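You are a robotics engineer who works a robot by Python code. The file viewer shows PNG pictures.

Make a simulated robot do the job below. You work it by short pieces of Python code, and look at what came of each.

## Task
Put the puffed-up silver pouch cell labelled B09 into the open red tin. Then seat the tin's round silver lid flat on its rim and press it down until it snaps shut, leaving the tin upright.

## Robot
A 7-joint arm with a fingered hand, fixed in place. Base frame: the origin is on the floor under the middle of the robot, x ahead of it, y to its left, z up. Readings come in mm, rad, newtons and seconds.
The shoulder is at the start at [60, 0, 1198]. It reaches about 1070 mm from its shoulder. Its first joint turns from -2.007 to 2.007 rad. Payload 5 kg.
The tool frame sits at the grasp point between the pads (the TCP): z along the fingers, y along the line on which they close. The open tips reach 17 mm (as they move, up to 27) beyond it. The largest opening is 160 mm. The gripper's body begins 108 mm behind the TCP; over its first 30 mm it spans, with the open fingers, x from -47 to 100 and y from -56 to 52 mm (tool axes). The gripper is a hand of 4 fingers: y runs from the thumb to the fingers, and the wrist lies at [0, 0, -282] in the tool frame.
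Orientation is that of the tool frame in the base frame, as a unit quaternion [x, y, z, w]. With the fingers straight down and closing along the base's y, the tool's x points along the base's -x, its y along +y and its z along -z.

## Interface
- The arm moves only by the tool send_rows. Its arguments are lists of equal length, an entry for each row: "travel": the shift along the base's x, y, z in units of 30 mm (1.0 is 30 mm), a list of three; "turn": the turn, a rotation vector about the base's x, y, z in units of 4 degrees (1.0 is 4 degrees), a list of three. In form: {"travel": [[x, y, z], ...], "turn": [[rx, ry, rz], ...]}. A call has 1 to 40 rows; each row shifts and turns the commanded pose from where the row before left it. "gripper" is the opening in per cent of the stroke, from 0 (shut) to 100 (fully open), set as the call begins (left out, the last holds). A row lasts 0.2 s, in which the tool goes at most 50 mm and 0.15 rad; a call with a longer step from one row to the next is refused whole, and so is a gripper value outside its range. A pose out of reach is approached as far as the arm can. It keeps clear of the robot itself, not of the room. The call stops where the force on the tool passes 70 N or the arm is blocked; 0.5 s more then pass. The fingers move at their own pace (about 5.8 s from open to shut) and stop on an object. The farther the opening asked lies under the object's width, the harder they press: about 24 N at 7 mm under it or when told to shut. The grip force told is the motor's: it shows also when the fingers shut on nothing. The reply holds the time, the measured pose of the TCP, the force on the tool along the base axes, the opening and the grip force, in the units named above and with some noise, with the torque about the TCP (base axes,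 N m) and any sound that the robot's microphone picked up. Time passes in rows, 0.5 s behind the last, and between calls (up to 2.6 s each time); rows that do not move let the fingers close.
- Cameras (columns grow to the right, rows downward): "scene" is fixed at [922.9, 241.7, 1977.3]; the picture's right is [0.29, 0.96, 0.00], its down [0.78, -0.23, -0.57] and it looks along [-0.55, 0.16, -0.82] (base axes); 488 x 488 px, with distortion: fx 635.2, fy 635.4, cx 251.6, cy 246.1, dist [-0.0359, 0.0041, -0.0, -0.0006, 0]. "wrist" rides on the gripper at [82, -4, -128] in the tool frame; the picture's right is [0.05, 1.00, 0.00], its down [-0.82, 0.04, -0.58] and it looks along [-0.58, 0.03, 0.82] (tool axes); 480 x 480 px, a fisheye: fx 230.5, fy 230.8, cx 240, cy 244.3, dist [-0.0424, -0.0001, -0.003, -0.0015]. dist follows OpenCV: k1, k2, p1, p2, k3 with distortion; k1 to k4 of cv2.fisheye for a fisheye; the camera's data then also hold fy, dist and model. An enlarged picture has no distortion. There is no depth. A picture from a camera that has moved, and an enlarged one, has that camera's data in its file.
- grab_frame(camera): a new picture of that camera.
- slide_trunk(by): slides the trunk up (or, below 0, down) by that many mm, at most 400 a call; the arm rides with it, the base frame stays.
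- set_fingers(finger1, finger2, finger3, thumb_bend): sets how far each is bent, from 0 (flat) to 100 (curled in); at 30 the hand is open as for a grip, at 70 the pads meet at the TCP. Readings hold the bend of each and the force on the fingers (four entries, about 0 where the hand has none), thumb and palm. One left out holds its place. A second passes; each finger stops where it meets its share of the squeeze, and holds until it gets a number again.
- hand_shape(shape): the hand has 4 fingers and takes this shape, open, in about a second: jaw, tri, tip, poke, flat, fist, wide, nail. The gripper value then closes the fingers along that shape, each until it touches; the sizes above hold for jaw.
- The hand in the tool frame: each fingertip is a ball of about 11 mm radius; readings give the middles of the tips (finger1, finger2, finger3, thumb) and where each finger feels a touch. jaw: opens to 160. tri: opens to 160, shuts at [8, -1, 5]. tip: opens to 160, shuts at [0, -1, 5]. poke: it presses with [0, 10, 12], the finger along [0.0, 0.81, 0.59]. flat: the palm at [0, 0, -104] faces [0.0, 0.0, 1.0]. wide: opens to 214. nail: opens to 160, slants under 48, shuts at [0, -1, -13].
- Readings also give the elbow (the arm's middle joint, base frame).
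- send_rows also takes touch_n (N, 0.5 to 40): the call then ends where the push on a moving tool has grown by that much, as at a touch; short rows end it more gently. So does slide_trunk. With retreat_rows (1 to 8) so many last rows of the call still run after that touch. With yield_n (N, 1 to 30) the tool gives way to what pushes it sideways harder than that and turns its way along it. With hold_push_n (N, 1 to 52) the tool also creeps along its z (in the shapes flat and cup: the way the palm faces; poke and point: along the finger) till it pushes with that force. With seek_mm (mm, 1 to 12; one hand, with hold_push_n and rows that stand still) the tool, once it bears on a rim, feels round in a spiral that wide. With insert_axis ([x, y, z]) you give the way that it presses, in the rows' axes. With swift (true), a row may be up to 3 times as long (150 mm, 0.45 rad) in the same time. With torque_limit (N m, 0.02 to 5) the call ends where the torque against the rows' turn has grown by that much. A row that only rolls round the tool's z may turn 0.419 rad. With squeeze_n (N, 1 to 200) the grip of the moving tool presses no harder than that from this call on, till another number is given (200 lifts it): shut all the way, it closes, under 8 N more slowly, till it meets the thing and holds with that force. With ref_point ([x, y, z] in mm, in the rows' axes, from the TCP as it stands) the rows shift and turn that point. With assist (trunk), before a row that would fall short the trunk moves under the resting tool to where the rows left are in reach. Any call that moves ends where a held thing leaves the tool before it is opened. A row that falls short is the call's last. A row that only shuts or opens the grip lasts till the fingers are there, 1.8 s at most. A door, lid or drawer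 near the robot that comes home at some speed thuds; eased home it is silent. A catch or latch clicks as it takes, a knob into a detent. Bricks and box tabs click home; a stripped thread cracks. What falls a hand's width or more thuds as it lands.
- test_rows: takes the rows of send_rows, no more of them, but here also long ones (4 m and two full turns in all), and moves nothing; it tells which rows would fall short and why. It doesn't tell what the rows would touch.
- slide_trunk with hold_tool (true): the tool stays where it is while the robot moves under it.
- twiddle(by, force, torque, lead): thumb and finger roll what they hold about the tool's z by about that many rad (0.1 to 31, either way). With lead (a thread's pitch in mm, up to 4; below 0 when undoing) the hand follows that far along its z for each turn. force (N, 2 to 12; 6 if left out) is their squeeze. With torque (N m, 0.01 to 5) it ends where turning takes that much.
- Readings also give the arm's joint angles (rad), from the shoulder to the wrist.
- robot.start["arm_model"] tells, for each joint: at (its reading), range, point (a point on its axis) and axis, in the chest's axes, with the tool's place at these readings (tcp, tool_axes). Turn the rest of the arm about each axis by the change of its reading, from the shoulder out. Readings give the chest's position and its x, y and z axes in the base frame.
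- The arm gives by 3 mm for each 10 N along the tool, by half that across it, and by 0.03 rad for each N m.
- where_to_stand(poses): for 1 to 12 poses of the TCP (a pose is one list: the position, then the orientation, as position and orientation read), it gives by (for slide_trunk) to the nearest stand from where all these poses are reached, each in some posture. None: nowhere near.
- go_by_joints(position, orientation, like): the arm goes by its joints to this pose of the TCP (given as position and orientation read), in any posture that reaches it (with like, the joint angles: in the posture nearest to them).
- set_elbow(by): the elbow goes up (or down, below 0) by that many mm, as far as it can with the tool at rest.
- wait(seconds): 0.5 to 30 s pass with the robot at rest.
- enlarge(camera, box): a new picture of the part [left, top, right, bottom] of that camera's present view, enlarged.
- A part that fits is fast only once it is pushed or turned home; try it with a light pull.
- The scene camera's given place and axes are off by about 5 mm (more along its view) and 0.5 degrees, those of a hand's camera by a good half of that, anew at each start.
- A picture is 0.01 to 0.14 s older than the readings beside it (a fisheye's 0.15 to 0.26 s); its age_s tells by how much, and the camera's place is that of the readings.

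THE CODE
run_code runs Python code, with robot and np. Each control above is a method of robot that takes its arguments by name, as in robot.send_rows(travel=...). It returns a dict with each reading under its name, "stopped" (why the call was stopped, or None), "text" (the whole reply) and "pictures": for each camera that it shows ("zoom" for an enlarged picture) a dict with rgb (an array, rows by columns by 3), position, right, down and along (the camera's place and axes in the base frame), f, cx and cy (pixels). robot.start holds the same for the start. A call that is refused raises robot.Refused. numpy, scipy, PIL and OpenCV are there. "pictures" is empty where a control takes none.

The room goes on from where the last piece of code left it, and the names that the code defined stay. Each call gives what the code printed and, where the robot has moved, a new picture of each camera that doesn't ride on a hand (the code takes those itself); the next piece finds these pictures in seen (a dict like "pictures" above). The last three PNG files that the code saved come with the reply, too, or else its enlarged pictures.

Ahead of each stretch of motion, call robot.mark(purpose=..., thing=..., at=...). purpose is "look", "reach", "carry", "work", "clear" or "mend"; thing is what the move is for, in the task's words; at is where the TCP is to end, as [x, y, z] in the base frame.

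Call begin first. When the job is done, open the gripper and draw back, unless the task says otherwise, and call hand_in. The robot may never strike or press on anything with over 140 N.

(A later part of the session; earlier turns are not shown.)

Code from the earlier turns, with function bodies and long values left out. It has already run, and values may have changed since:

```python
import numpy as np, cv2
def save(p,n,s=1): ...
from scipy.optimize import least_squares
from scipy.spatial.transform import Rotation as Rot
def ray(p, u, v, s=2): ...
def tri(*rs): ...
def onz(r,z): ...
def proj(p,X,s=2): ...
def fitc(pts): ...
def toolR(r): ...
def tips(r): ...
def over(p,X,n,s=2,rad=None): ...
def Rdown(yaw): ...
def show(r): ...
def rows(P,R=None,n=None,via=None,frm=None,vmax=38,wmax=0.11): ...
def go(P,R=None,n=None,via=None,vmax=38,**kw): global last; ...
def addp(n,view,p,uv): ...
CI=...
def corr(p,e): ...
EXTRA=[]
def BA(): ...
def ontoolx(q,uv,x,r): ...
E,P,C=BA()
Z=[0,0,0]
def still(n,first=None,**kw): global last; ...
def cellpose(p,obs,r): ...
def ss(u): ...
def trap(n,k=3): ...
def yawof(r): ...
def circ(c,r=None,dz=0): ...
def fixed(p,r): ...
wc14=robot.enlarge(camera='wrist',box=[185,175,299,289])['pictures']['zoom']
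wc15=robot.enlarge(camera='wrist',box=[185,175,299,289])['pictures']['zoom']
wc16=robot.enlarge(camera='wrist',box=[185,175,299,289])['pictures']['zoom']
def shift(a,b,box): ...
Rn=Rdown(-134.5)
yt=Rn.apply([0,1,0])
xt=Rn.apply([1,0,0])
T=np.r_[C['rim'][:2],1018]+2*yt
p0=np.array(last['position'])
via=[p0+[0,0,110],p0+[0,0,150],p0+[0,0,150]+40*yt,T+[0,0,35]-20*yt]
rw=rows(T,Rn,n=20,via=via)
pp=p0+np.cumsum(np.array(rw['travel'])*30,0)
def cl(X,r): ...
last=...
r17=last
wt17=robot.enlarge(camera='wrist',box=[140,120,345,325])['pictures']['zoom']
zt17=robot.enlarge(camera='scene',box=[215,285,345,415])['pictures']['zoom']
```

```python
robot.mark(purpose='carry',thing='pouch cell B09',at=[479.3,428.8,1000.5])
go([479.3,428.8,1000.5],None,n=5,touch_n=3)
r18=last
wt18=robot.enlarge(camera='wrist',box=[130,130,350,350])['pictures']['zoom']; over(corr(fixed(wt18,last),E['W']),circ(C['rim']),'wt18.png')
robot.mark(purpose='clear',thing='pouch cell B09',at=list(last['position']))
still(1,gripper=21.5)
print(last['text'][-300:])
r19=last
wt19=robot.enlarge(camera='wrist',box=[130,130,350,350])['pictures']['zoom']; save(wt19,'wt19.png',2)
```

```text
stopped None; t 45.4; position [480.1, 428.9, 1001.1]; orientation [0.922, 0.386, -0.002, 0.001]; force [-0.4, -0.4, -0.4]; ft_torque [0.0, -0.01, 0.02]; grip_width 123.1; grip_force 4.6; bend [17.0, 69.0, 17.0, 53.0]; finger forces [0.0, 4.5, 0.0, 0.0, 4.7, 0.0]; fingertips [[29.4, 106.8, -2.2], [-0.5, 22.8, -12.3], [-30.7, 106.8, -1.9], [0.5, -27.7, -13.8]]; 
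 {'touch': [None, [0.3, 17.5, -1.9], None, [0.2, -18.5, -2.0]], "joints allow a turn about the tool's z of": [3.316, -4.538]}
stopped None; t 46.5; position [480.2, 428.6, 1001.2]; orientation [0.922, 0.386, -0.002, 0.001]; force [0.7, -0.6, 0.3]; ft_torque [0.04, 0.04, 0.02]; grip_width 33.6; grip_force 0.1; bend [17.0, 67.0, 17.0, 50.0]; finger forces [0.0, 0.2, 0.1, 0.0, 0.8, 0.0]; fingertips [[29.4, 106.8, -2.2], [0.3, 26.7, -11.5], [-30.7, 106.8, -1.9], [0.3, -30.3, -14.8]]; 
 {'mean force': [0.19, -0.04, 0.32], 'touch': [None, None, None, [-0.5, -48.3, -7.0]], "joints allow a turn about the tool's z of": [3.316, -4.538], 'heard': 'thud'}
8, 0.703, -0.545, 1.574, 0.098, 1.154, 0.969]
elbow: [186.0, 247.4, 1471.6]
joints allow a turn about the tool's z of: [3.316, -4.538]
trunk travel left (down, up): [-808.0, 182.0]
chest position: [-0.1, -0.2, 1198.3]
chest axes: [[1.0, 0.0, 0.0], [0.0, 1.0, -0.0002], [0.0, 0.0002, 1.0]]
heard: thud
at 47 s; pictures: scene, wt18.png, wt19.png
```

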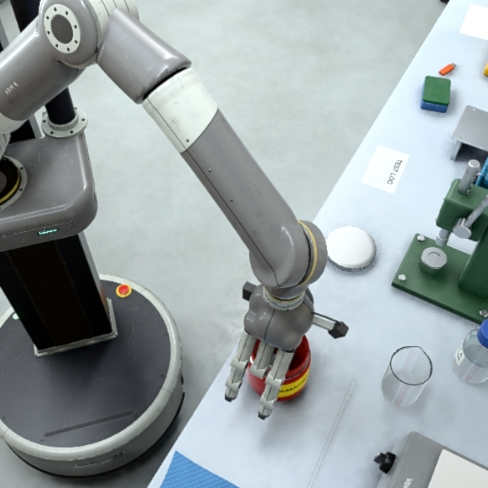

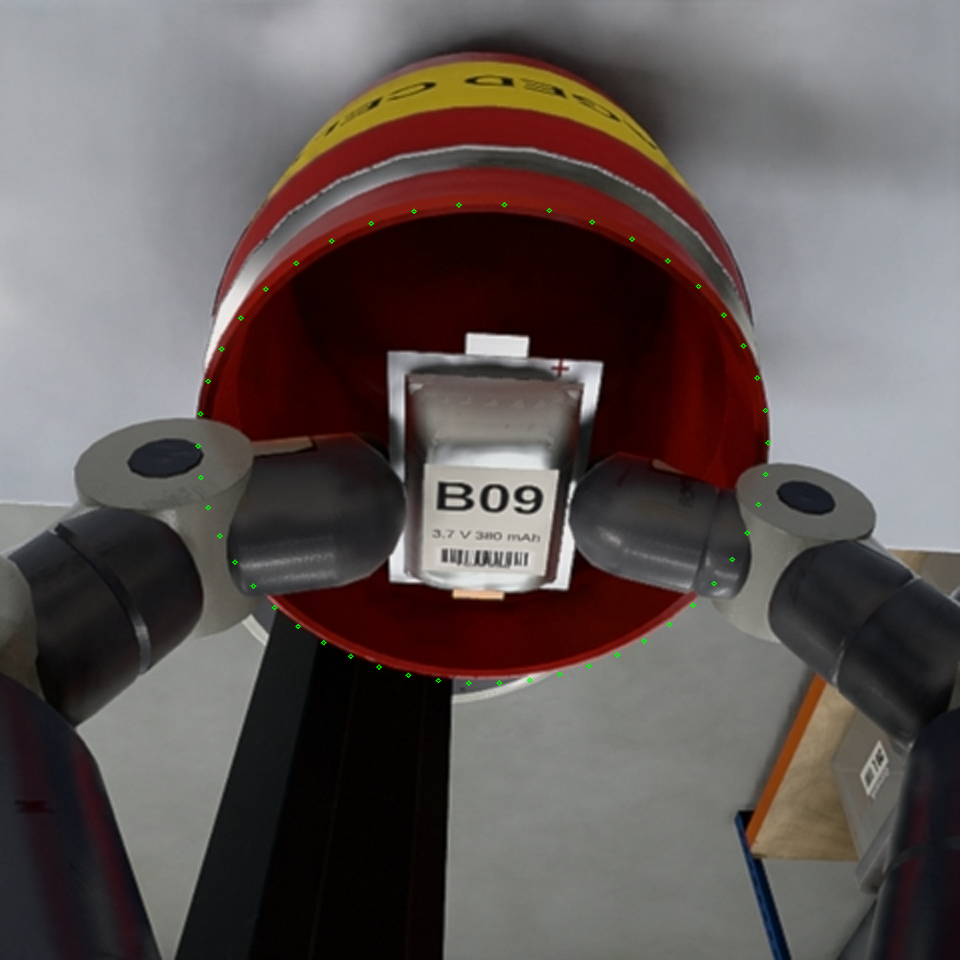

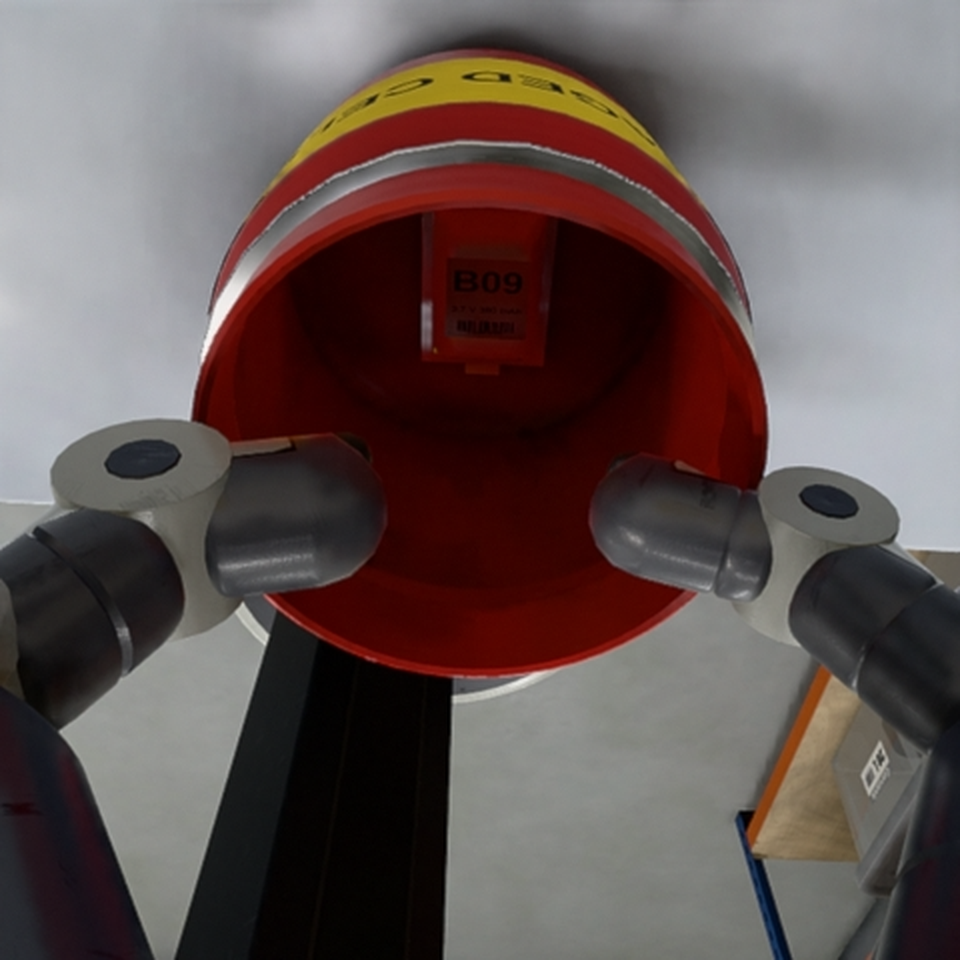

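```python
p0=np.array(last['position'])
Rn=Rdown(-165); yt=Rn.apply([0,1,0])
T=np.r_[C['lid'][:2],990]+1.0*yt
rw=rows(T,Rn,n=15,via=[p0+[0,0,70],p0+[0,0,80],T+[0,0,95]])
pp=p0+np.cumsum(np.array(rw['travel'])*30,0); Rs=Rot.from_rotvec(np.radians(np.cumsum(np.array(rw['turn'])*4,0)))*Rot.from_quat(last['orientation'])
c=[round(min(cl(p+R.apply(v),13) for v in ([30,107,-2],[-30,107,-2],[0,27,-12],[0,-30,-14]))) for p,R in zip(pp,Rs)];print(c);print(pp[:5]-p0)
print(robot.test_rows(**rw)['text'])
assert min(c[3:])>12
robot.mark(purpose='reach',thing='round silver lid',at=[T[0],T[1],918])
last=robot.send_rows(**rw); show(last)
last=robot.hand_shape(shape='jaw'); show(last)
r20=last
w20=robot.grab_frame(camera='wrist')['pictures']['wrist']; save(w20,'w20.png',2)
wl20=robot.enlarge(camera='wrist',box=[175,115,315,255])['pictures']['zoom']; over(corr(fixed(wl20,last),E['W']),circ(C['lid']),'wl20.png')
zt20=robot.enlarge(camera='scene',box=[234,315,324,405])['pictures']['zoom']; over(corr(zt20,E['S']),circ(C['rim']),'zt20.png')
```

```text
[-3, 11, 32, 47, 47, 50, 49, 46, 53, 74, 98, 118, 132, 137, 138]
[[ -0.01   0.01   4.93]
 [ -0.33   0.35  18.81]
 [ -4.21   4.38  39.34]
 [-18.77  19.56  56.54]
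 [-40.47  42.17  64.72]]
every row is in reach
fingertips at the last pose, as now bent (base frame): [[318.0, 560.0, 992.0], [268.0, 630.0, 1002.0], [260.0, 545.0, 992.0], [253.0, 686.0, 1005.0]]
stopped None; t 49.9; position [261.4, 656.9, 989.8]; orientation [0.992, 0.129, 0.002, -0.001]; force [-0.4, -0.1, 1.0]; ft_torque [-0.04, 0.01, -0.01]; grip_width 34.5; grip_force 0.1; bend [1.0, 66.0, 2.0, 51.0]; finger forces [0.1, 0.0, 0.1, 0.0, 0.0, 0.1]; fingertips [[30.1, 124.2, -14.4], [0.3, 27.9, -11.0], [-30.3, 124.0, -14.9], [-0.1, -30.6, -14.1]]; 
 {"joints allow a turn about the tool's z of": [1.396, -5.411]}
stopped None; t 50.8; position [261.6, 656.6, 989.9]; orientation [0.991, 0.13, 0.002, -0.001]; force [0.2, -0.7, -0.3]; ft_torque [0.03, -0.03, 0.02]; grip_width 159.0; grip_force 0.0; bend [30.0, 30.0, 28.0, 31.0]; finger forces [0.0, 0.1, 0.0, 0.0, 0.0, 0.0]; fingertips [[30.1, 91.0, 5.7], [0.1, 90.1, 6.4], [-29.3, 93.4, 5.8], [0.6, -87.9, 5.7]]; 
 {}
at 51 s; pictures: scene, w20.png, wl20.png, zt20.png
```

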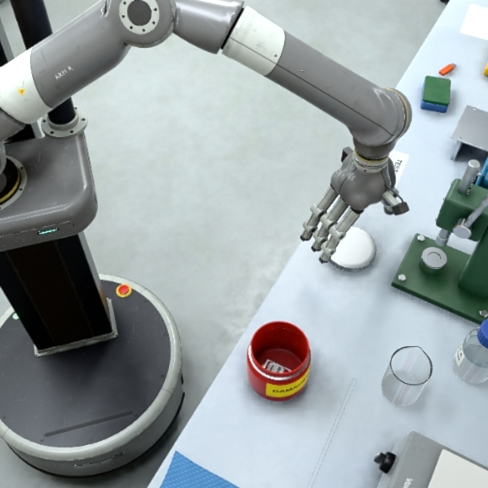

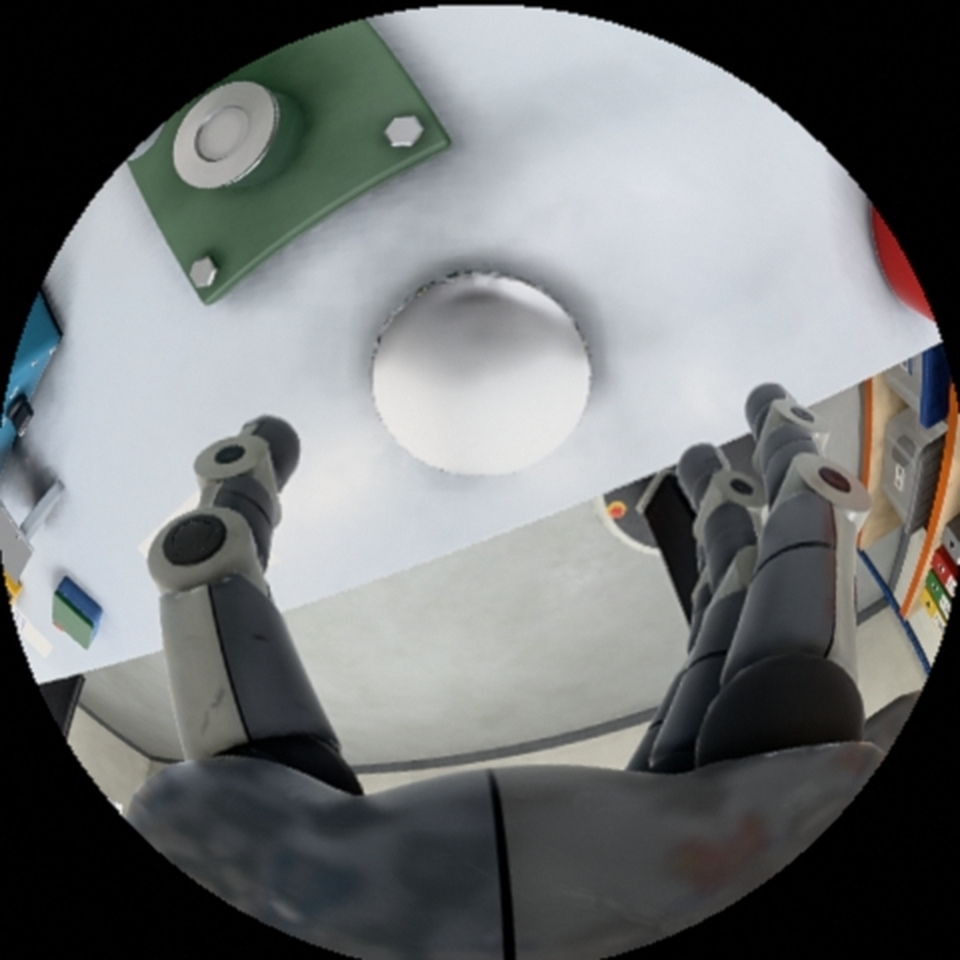

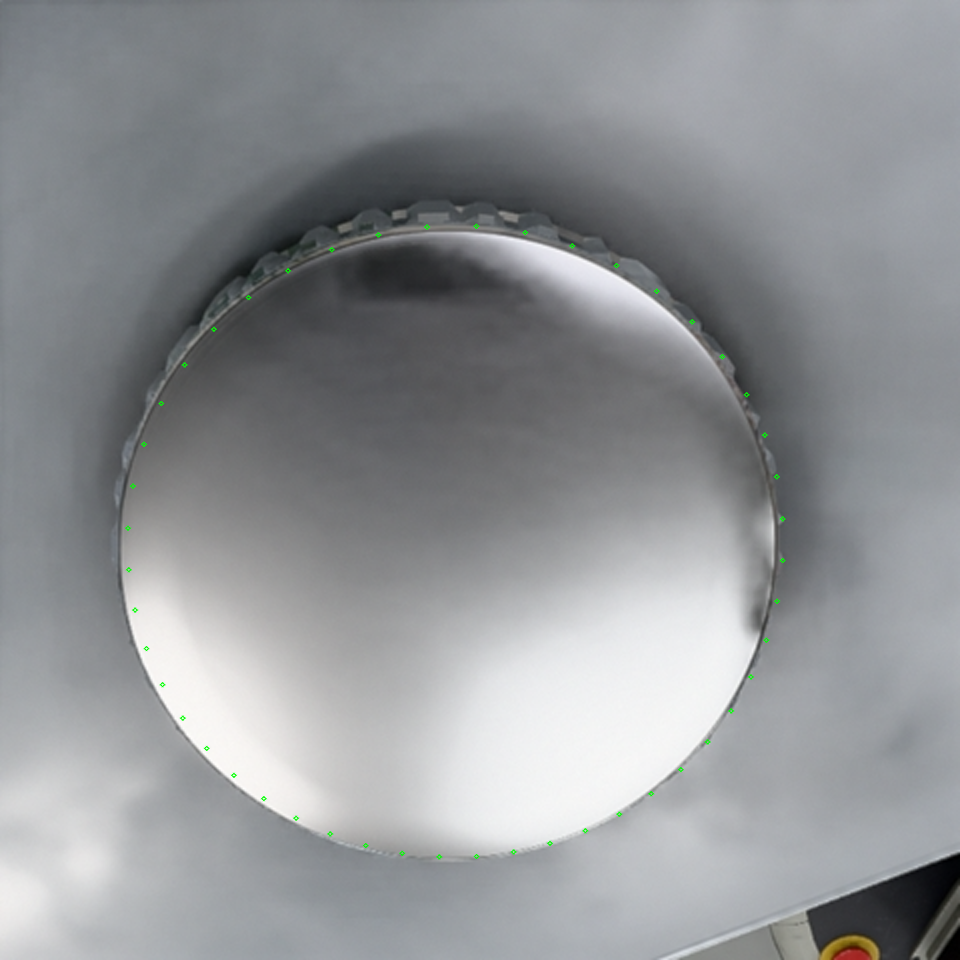

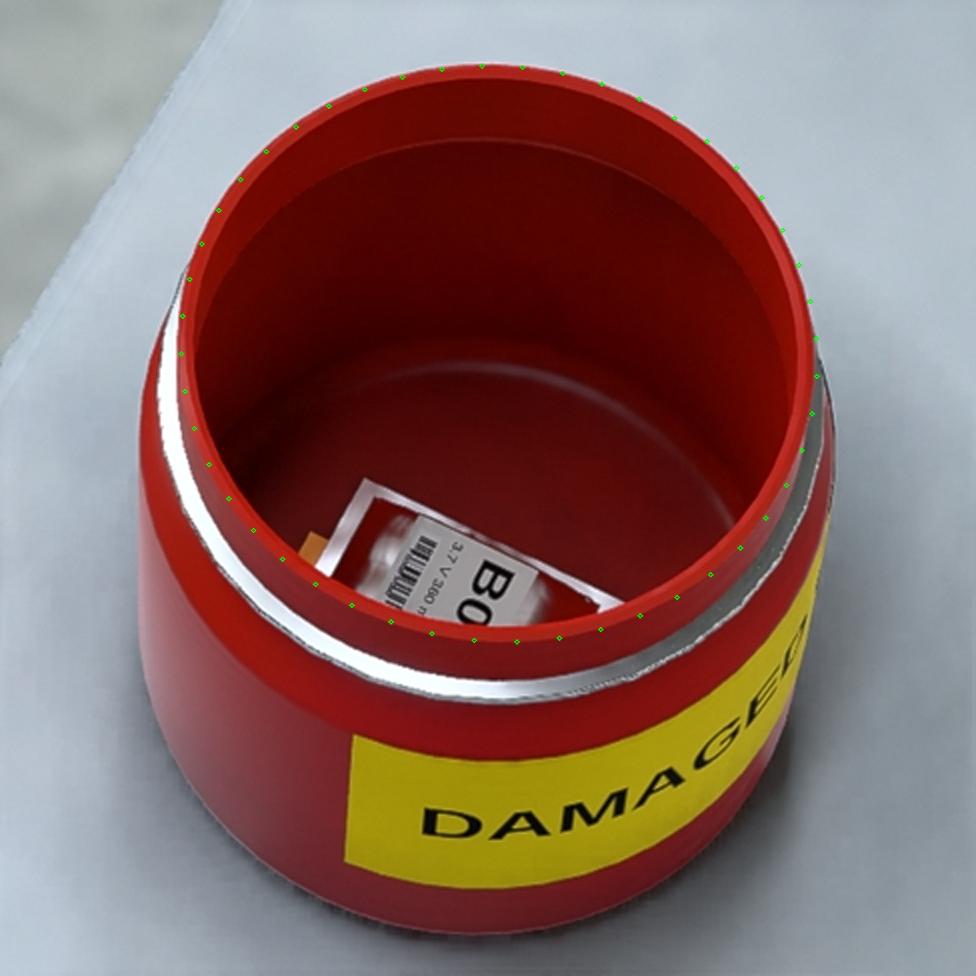

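```python
def avg(p,r):
    q=fixed(p,r);q['position']=(q['position']+p['position'])/2;return q
CI['lid']+=[('W20',avg(wl20,r20),[(119,545),(150,415),(230,308),(340,245),(450,228),(560,245),(670,308),(750,415),(778,545),(745,680),(660,787),(560,842),(445,858),(330,838),(230,778),(150,675)])]
CI['rim']+=[('W17',avg(wt17,r17),[(195,480),(204,420),(755,480),(746,540),(360,706),(460,723),(560,711),(620,688)]),]
EXTRA.append(lambda E,P,C:[(C['rim'][2]-1008.2)/1.0,(P['p1'][2]-900)/1.0])
E2,P2,C2=BA()
T=np.r_[C2['lid'][:2],922]
robot.mark(purpose='reach',thing='round silver lid',at=[T[0],T[1],918])
go(T,Rdown(-165),n=7,gripper=75)
r21=last
wl21=robot.enlarge(camera='wrist',box=[125,120,355,350])['pictures']['zoom']; over(corr(fixed(wl21,last),E2['W']),np.r_[circ(C2['lid']),tips(last)],'wl21.png')
zl21=robot.enlarge(camera='scene',box=[295,185,405,295])['pictures']['zoom']; save(zl21,'zl21.png',2)
```

```text
cost 44.60930609038499 228
S [11.84  4.41 -3.12  1.33  7.45  4.19] +- [2.65 2.23 2.39 2.69 3.09 2.56]
W0 [ 2.39  3.95 -1.24 -2.46  0.36  1.64] +- [5.19 3.58 3.05 0.72 0.94 0.94]
W1 [ 8.23  0.55 -1.68 -2.79  0.23  1.54] +- [4.98 3.78 3.07 0.82 0.94 0.93]
W17 [ 4.29  2.45 -1.33 -2.6   0.37  1.68] +- [4.13 3.18 3.26 0.72 0.94 0.94]
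W2 [ 4.49  3.28 -1.17 -2.12  0.35  2.02] +- [4.08 3.37 3.24 0.84 0.92 1.11]
W20 [ 5.1   2.82 -1.29 -2.45  0.13  1.72] +- [4.25 3.15 3.26 0.71 0.98 0.94]
W [ 4.53  2.63 -1.33 -2.51  0.3   1.7 ] +- [2.93 1.99 2.06 0.42 0.64 0.65]
c0 [292.79 567.23 900.84] +- [0.31 0.32 0.79]
c1 [316.26 539.79 900.88] +- [0.32 0.3  0.78]
c2 [353.56 571.42 901.11] +- [0.34 0.33 0.78]
c3 [330.05 599.1  900.77] +- [0.33 0.36 0.8 ]
p0 [ -3.27 835.13 900.81] +- [0.85 1.04 1.01]
p1 [ 92.9  750.89 900.73] +- [0.69 0.78 0.96]
p2 [143.03 808.34 900.74] +- [0.72 0.75 1.  ]
p3 [ 46.75 892.31 900.76] +- [0.88 0.99 1.01]
l0 [307.76 570.61 913.33] +- [0.31 0.33 0.78]
l1 [324.56 585.01 913.14] +- [0.31 0.32 0.76]
rim [ 478.97  430.39 1008.06   49.23] +- [0.44 0.43 0.72 0.13]
lid [261.3  657.29 915.37  51.65] +- [0.35 0.34 0.76 0.12]
stopped None; t 52.6; position [260.1, 656.5, 921.3]; orientation [0.992, 0.129, 0.002, -0.001]; force [0.4, 0.1, -0.9]; ft_torque [-0.02, 0.01, 0.0]; grip_width 119.3; grip_force 0.1; bend [40.0, 40.0, 40.0, 40.0]; finger forces [0.1, 0.0, 0.0, 0.1, 0.0, 0.0]; fingertips [[29.7, 70.3, 6.2], [0.0, 71.3, 6.2], [-29.9, 69.7, 6.3], [0.0, -73.3, 4.9]]; 
 {"joints allow a turn about the tool's z of": [1.396, -5.585]}
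at 53 s; pictures: scene, wl21.png, zl21.png
```

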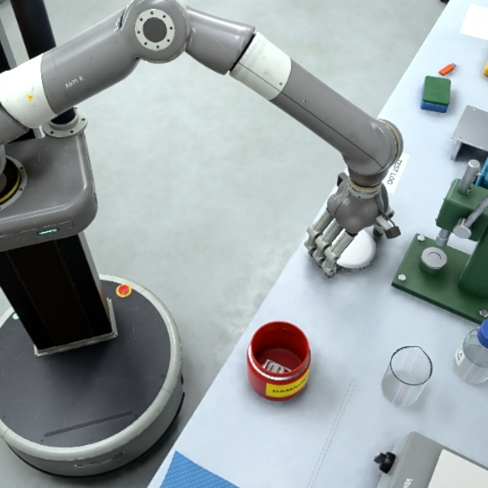

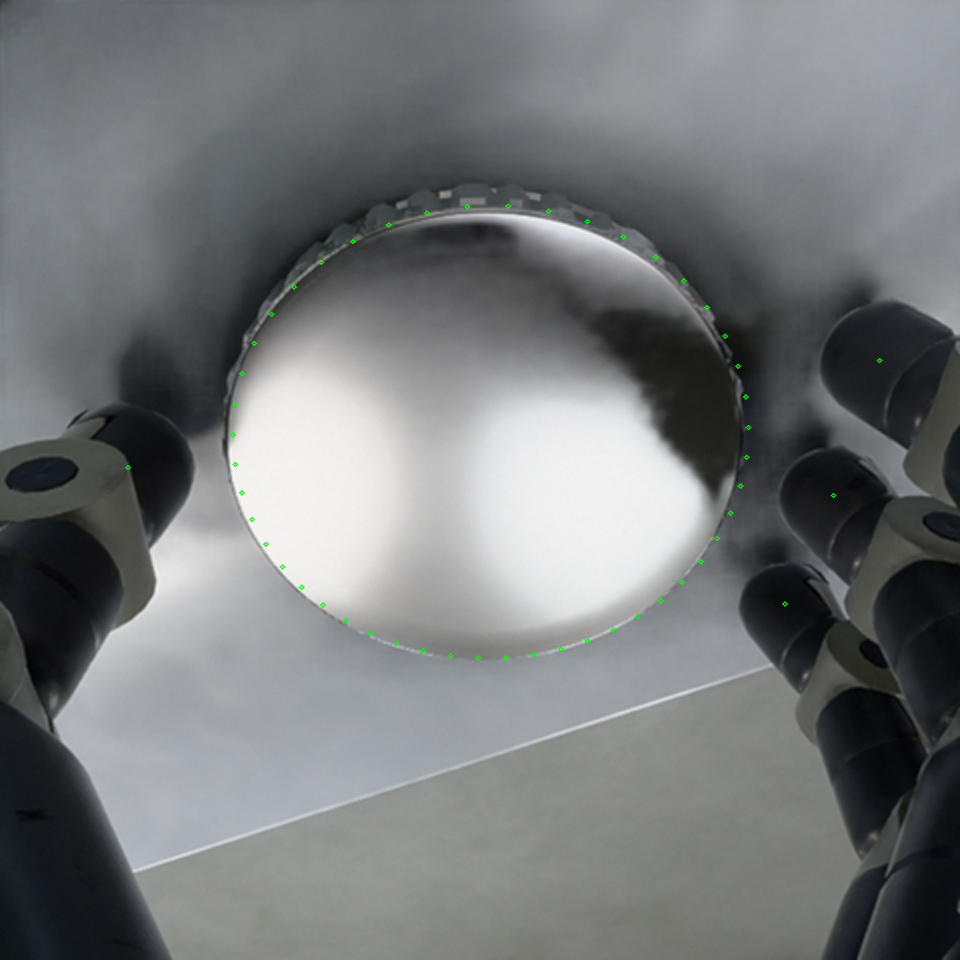

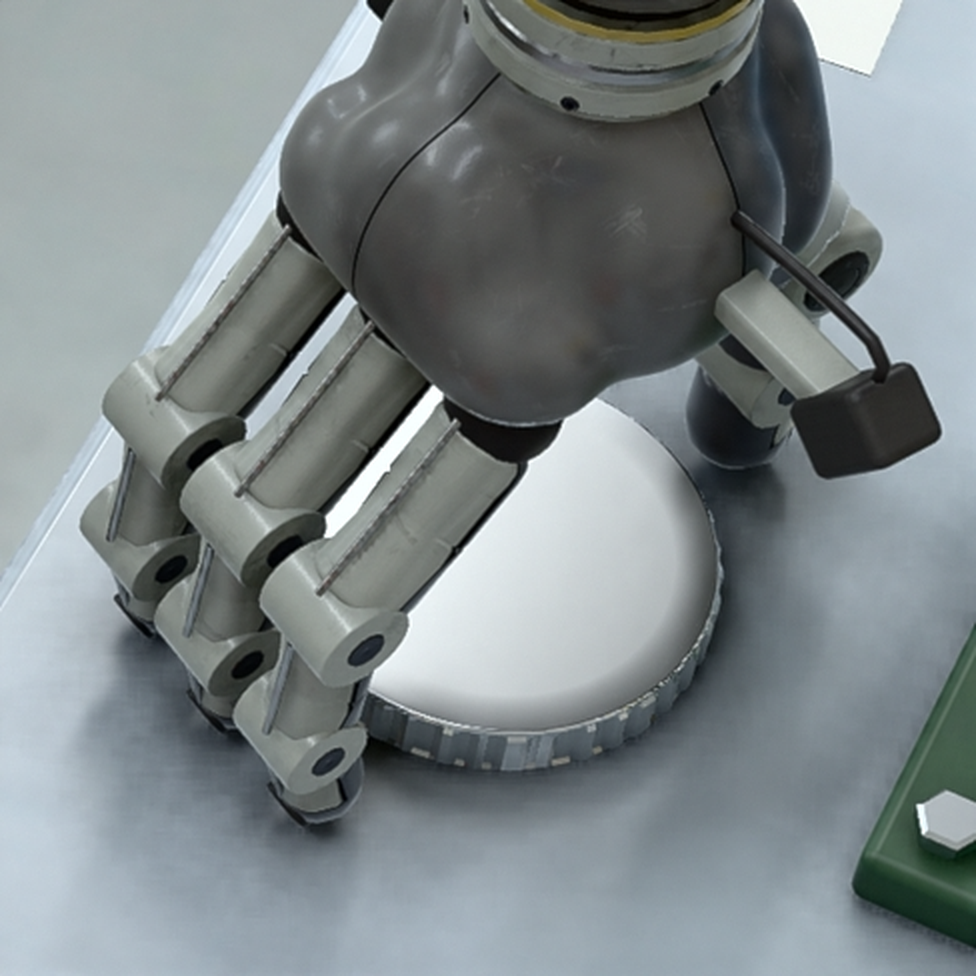

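```python
tr=np.array([[0.3,0.8,-1.2],[0.2,0.5,-1.0],[0,0,-.8],[0,0,-.8],[0,0,0.5]])/30
last=robot.send_rows(travel=tr.tolist(),turn=[Z]*5,touch_n=2.5,retreat_rows=1); show(last)
still(2,gripper=50,squeeze_n=14)
r22=last
wl22=robot.enlarge(camera='wrist',box=[125,120,355,350])['pictures']['zoom']; over(corr(fixed(wl22,last),E2['W']),np.r_[circ(C2['lid']),tips(last)],'wl22.png')
```

```text
stopped None; t 53.9; position [261.9, 656.9, 917.0]; orientation [0.991, 0.13, 0.002, 0.0]; force [-0.1, 0.5, 1.1]; ft_torque [-0.06, 0.01, 0.0]; grip_width 119.2; grip_force 0.1; bend [40.0, 40.0, 40.0, 40.0]; finger forces [0.0, 0.0, 1.1, 0.0, 0.0, 0.1]; fingertips [[29.7, 70.3, 6.2], [0.0, 71.3, 6.2], [-29.9, 69.7, 6.3], [0.0, -73.3, 4.9]]; 
 {'touch': [None, None, [-33.6, 75.3, 17.8], None], "joints allow a turn about the tool's z of": [1.396, -5.585]}
stopped None; t 55.7; position [261.9, 657.3, 918.6]; orientation [0.991, 0.131, -0.001, 0.001]; force [0.6, 0.1, 0.5]; ft_torque [-0.04, -0.01, -0.01]; grip_width 90.1; grip_force 14.1; bend [50.0, 46.0, 50.0, 46.0]; finger forces [5.2, 5.6, 4.1, 0.0, 14.9, 0.0]; fingertips [[30.1, 50.0, 5.7], [0.8, 59.2, 6.5], [-30.3, 51.1, 6.7], [0.4, -62.9, 3.1]]; 
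 {'mean force': [0.02, -0.35, 1.49], 'touch': [[26.3, 43.5, 6.8], [0.5, 49.5, 6.9], [-25.7, 43.8, 7.0], [0.6, -53.8, 4.9]], "joints allow a turn about the tool's z of": [1.396, -5.585]}
at 56 s; pictures: scene, wl22.png
```

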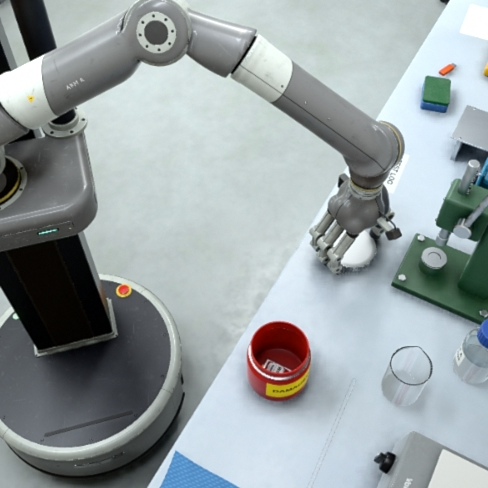

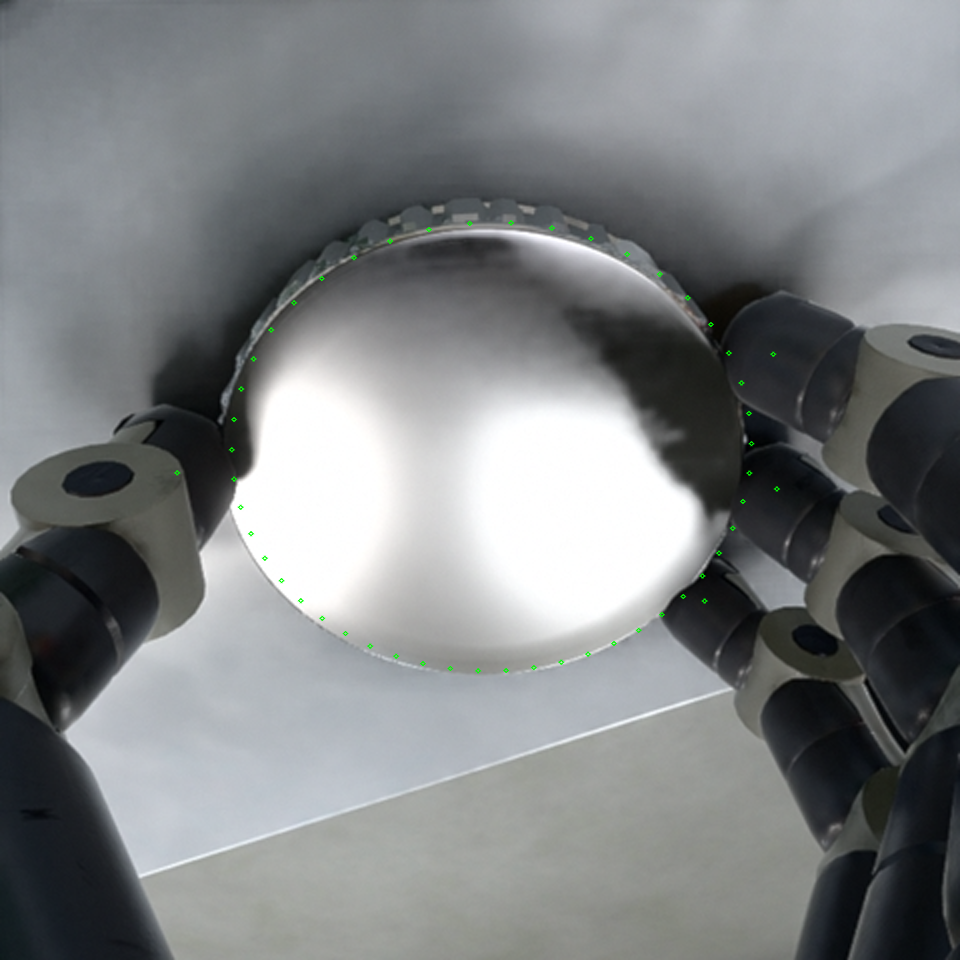

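```python
Rn=Rdown(-165)
T=np.r_[C2['rim'][:2],1036]-Rn.apply([0,-1.6,0])
robot.mark(purpose='carry',thing='round silver lid',at=[T[0],T[1],1016])
last=robot.send_rows(travel=[[0,0,4/30],[0,0,8/30],[0,0,6/30]],turn=[Z]*3); show(last)
r23=last
wl23=robot.enlarge(camera='wrist',box=[125,120,355,350])['pictures']['zoom']; save(wl23,'wl23.png',2)
t=last.get('touch')
if last['stopped'] is None and t and all(a is not None for a in t) and t[3][2]<6.5 and t[1][2]<9:
    p0=np.array(last['position'])
    rw=rows(T,Rn,n=17,via=[p0+[0,0,110],p0+[30,-30,165],T+[-15,15,45]])
    pp=p0+np.cumsum(np.array(rw['travel'])*30,0)
    print([(round(np.linalg.norm(p[:2]-T[:2])),round(p[2])) for p in pp])
    assert all(p[2]>1045 for p in pp if 25<np.linalg.norm(p[:2]-T[:2])<170)
    last=robot.send_rows(**rw); show(last)
    r24=last
    wl24=robot.enlarge(camera='wrist',box=[125,120,355,350])['pictures']['zoom']; save(wl24,'wl24.png',2)
    zt24=robot.enlarge(camera='scene',box=[225,295,335,405])['pictures']['zoom']; save(zt24,'zt24.png',2)
```

```text
stopped None; t 56.7; position [261.5, 657.8, 936.2]; orientation [0.991, 0.131, 0.0, 0.0]; force [-0.2, 0.4, -0.8]; ft_torque [-0.01, -0.03, -0.02]; grip_width 90.1; grip_force 14.4; bend [50.0, 46.0, 50.0, 46.0]; finger forces [5.1, 5.6, 3.9, 0.0, 15.0, 0.0]; fingertips [[30.1, 50.0, 5.7], [0.8, 59.2, 6.5], [-30.3, 51.1, 6.7], [0.4, -62.9, 3.1]]; 
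 {'touch': [[26.6, 42.0, 6.6], [1.0, 49.7, 7.1], [-26.2, 44.1, 6.9], [-0.9, -53.9, 4.4]], "joints allow a turn about the tool's z of": [1.396, -5.585]}
[(316, 940), (316, 952), (314, 970), (309, 993), (297, 1018), (276, 1040), (246, 1057), (212, 1067), (177, 1072), (141, 1073), (108, 1072), (76, 1068), (49, 1062), (27, 1055), (11, 1047), (2, 1039), (0, 1036)]
stopped None; t 60.6; position [479.5, 428.6, 1036.8]; orientation [0.991, 0.131, -0.001, 0.001]; force [0.1, -0.1, -0.2]; ft_torque [-0.01, -0.03, -0.02]; grip_width 90.1; grip_force 14.3; bend [50.0, 46.0, 50.0, 46.0]; finger forces [5.0, 5.6, 3.9, 0.0, 14.9, 0.1]; fingertips [[30.1, 50.0, 5.7], [0.8, 59.2, 6.5], [-30.3, 51.1, 6.7], [0.4, -62.9, 3.1]]; 
 {'touch': [[25.1, 43.0, 7.2], [1.1, 50.1, 7.2], [-26.4, 43.7, 7.1], [0.5, -53.6, 4.9]], "joints allow a turn about the tool's z of": [2.967, -5.061]}
at 61 s; pictures: scene, wl23.png, wl24.png, zt24.png
```

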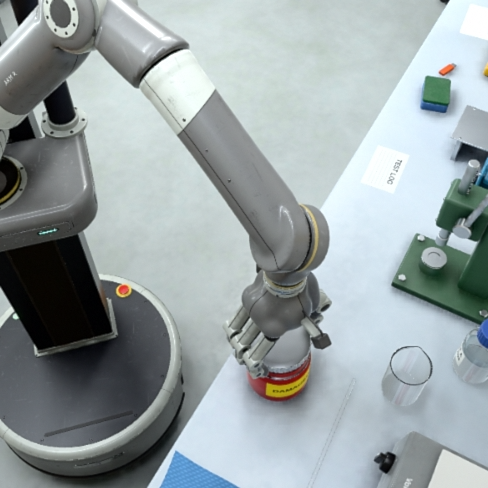

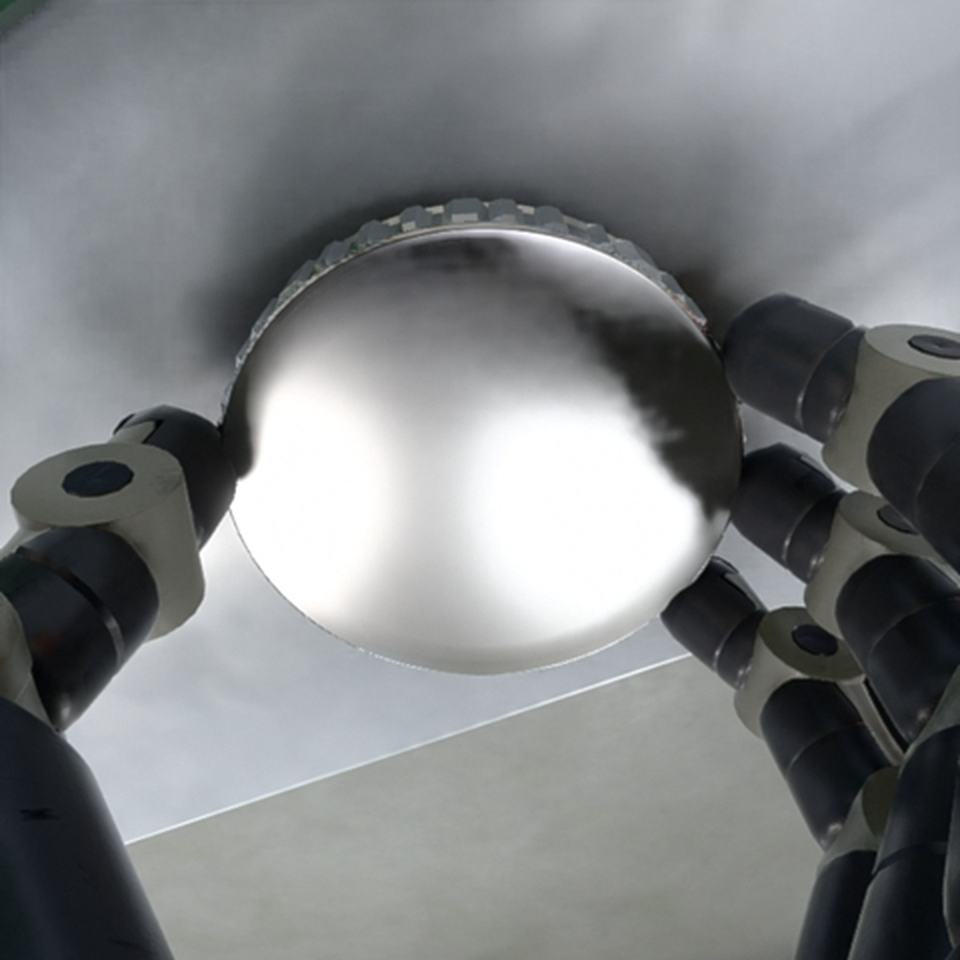

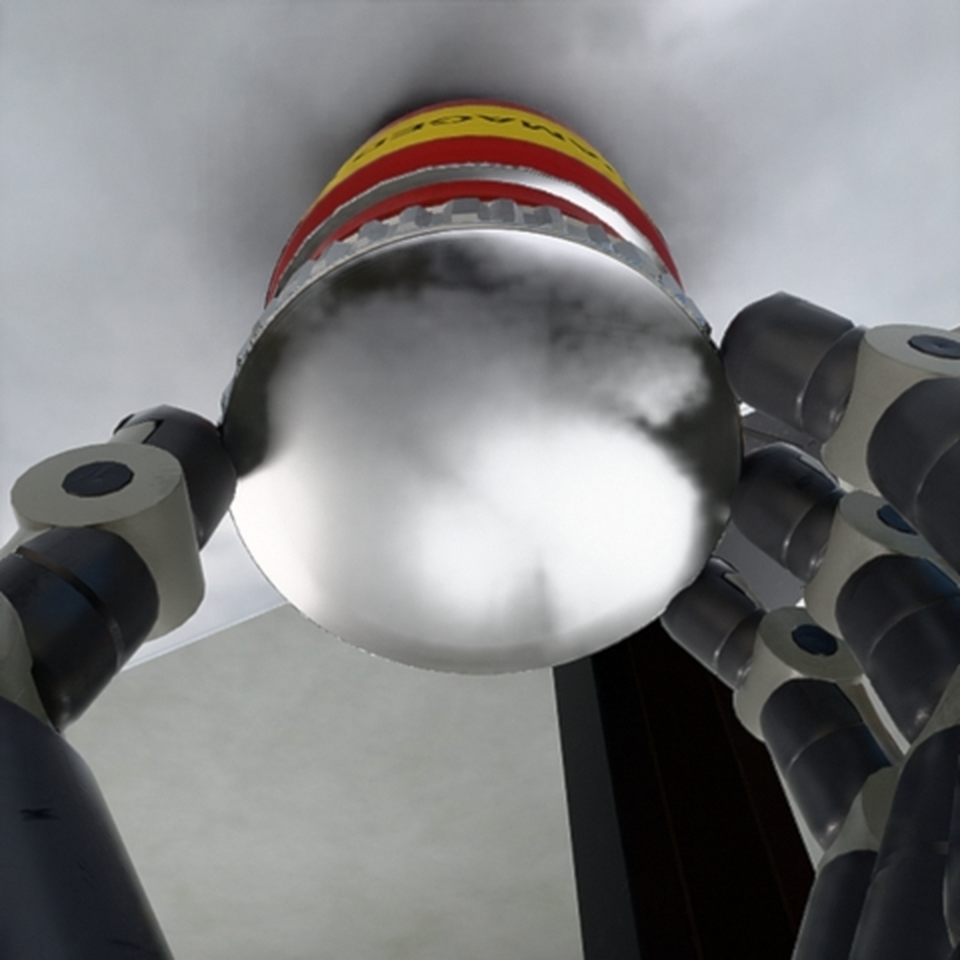

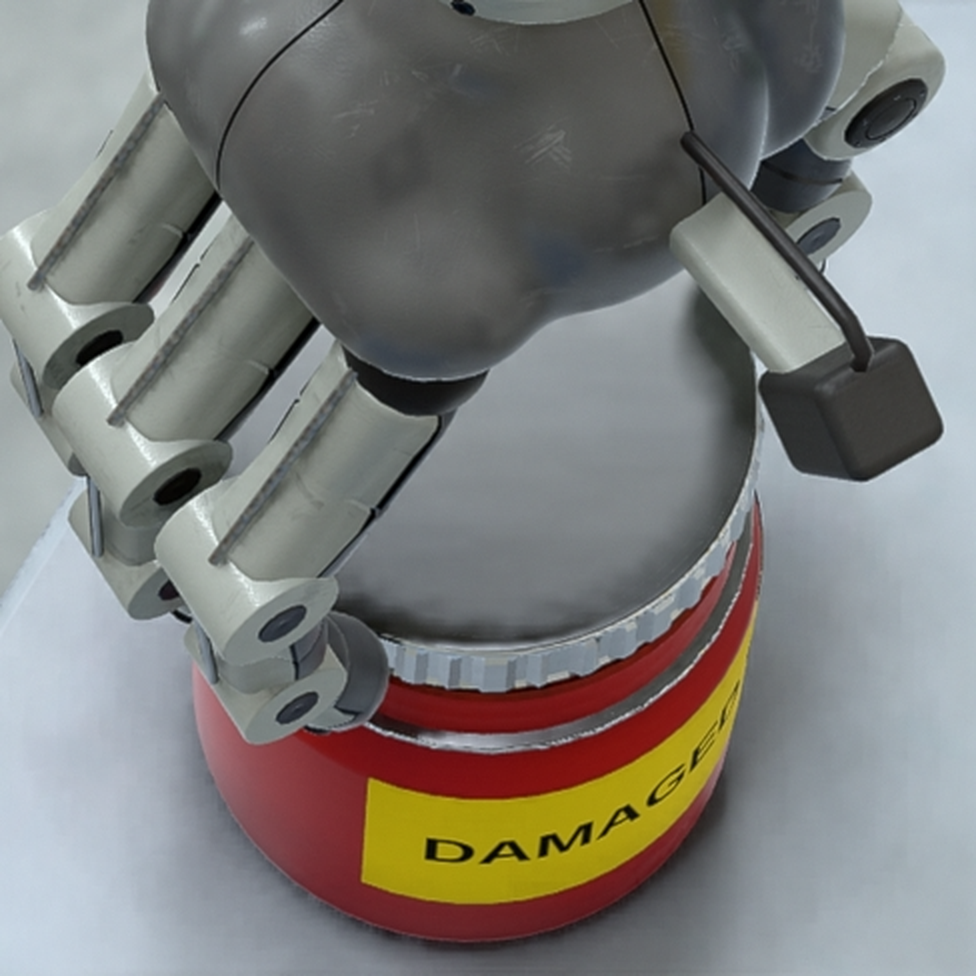

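```python
def fitcz(q,uvs,r,x0):
    s=least_squares(lambda c:[np.linalg.norm(onz(ray(q,*uv),c[2])[:2]-c[:2])-r for uv in uvs],x0);return s.x,np.std(s.fun)
qw=corr(avg(wl24,r24),E2['W'])
Lw,sd=fitcz(qw,[(490,225),(400,236),(320,275),(255,345),(223,425),(232,515),(290,605),(380,657),(480,674),(580,660),(655,619),(742,450),(720,355),(660,280),(580,238)],51.65,[479,430,1033]);print(Lw,sd)
qs=corr(zt20,E2['S']);Rc=C2['rim']
bead=[(157,385),(175,490),(240,592),(350,675),(500,703),(650,676),(750,606),(806,505)]
s=least_squares(lambda c:[np.linalg.norm(onz(ray(qs,*uv),c[0])[:2]-Rc[:2])-c[1] for uv in bead],[995,52]);print('bead',s.x,np.std(s.fun));bz,br=s.x
wb=robot.enlarge(camera='wrist',box=[170,140,310,280])['pictures']['zoom']
over(corr(avg(wb,r24),E2['W']),np.r_[circ([*Rc[:2],bz,br]),circ([*Lw,51.65]),circ(Rc)],'wb.png')
zb=robot.enlarge(camera='scene',box=[245,315,325,395])['pictures']['zoom']
over(corr(zb,E2['S']),np.r_[circ([*Rc[:2],bz,br]),circ([*Lw,51.65])],'zb.png')
```

```text
[ 477.74  429.82 1034.93] 0.2950063489179065
bead [991.81  52.47] 0.4433764466334765
at 61 s; pictures: wb.png, zb.png
```

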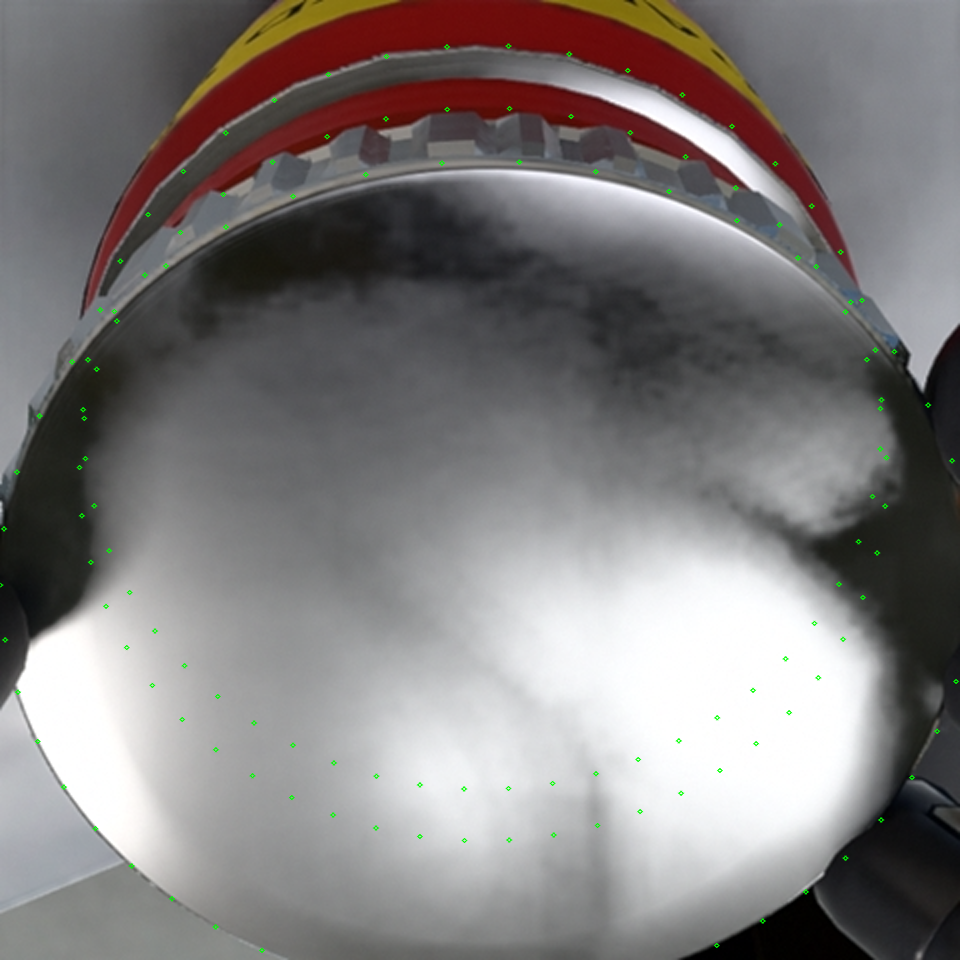

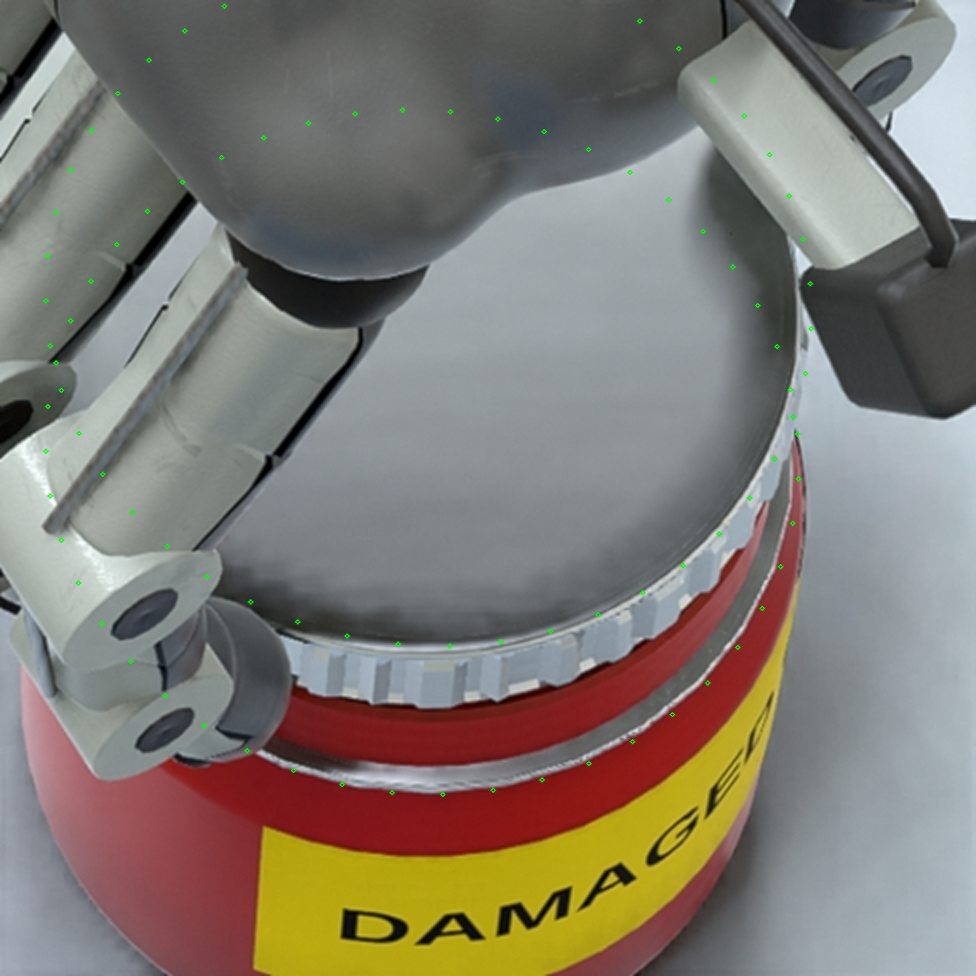

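```python
go(np.array(last['position'])+[1.3,1.8,-8],None,n=3)
r25=last
wb2=robot.enlarge(camera='wrist',box=[165,140,315,290])['pictures']['zoom']; save(wb2,'wb2.png',2)
zb2=robot.enlarge(camera='scene',box=[245,315,325,395])['pictures']['zoom']
over(corr(zb2,E2['S']),np.r_[circ([*Rc[:2],bz,br]),circ([*Rc[:2],last['position'][2]-3.3,51.65])],'zb2.png')
over(corr(avg(wb2,r25),E2['W']),np.r_[circ([*Rc[:2],bz,br]),circ([*Rc[:2],last['position'][2]-3.3,51.65])],'wb2o.png')
```

```text
stopped None; t 61.5; position [480.8, 431.6, 1030.0]; orientation [0.991, 0.131, -0.001, 0.001]; force [-0.6, 0.4, -0.4]; ft_torque [0.02, 0.01, -0.01]; grip_width 90.1; grip_force 14.2; bend [50.0, 46.0, 50.0, 46.0]; finger forces [5.0, 5.6, 3.9, 0.1, 14.9, 0.0]; fingertips [[30.1, 50.0, 5.7], [0.8, 59.2, 6.5], [-30.3, 51.1, 6.7], [0.4, -62.9, 3.1]]; 
 {'touch': [[25.6, 43.6, 6.9], [1.0, 49.9, 6.6], [-26.0, 43.1, 7.1], [0.0, -54.3, 5.2]], "joints allow a turn about the tool's z of": [2.793, -5.061]}
at 62 s; pictures: scene, wb2.png, zb2.png, wb2o.png
```

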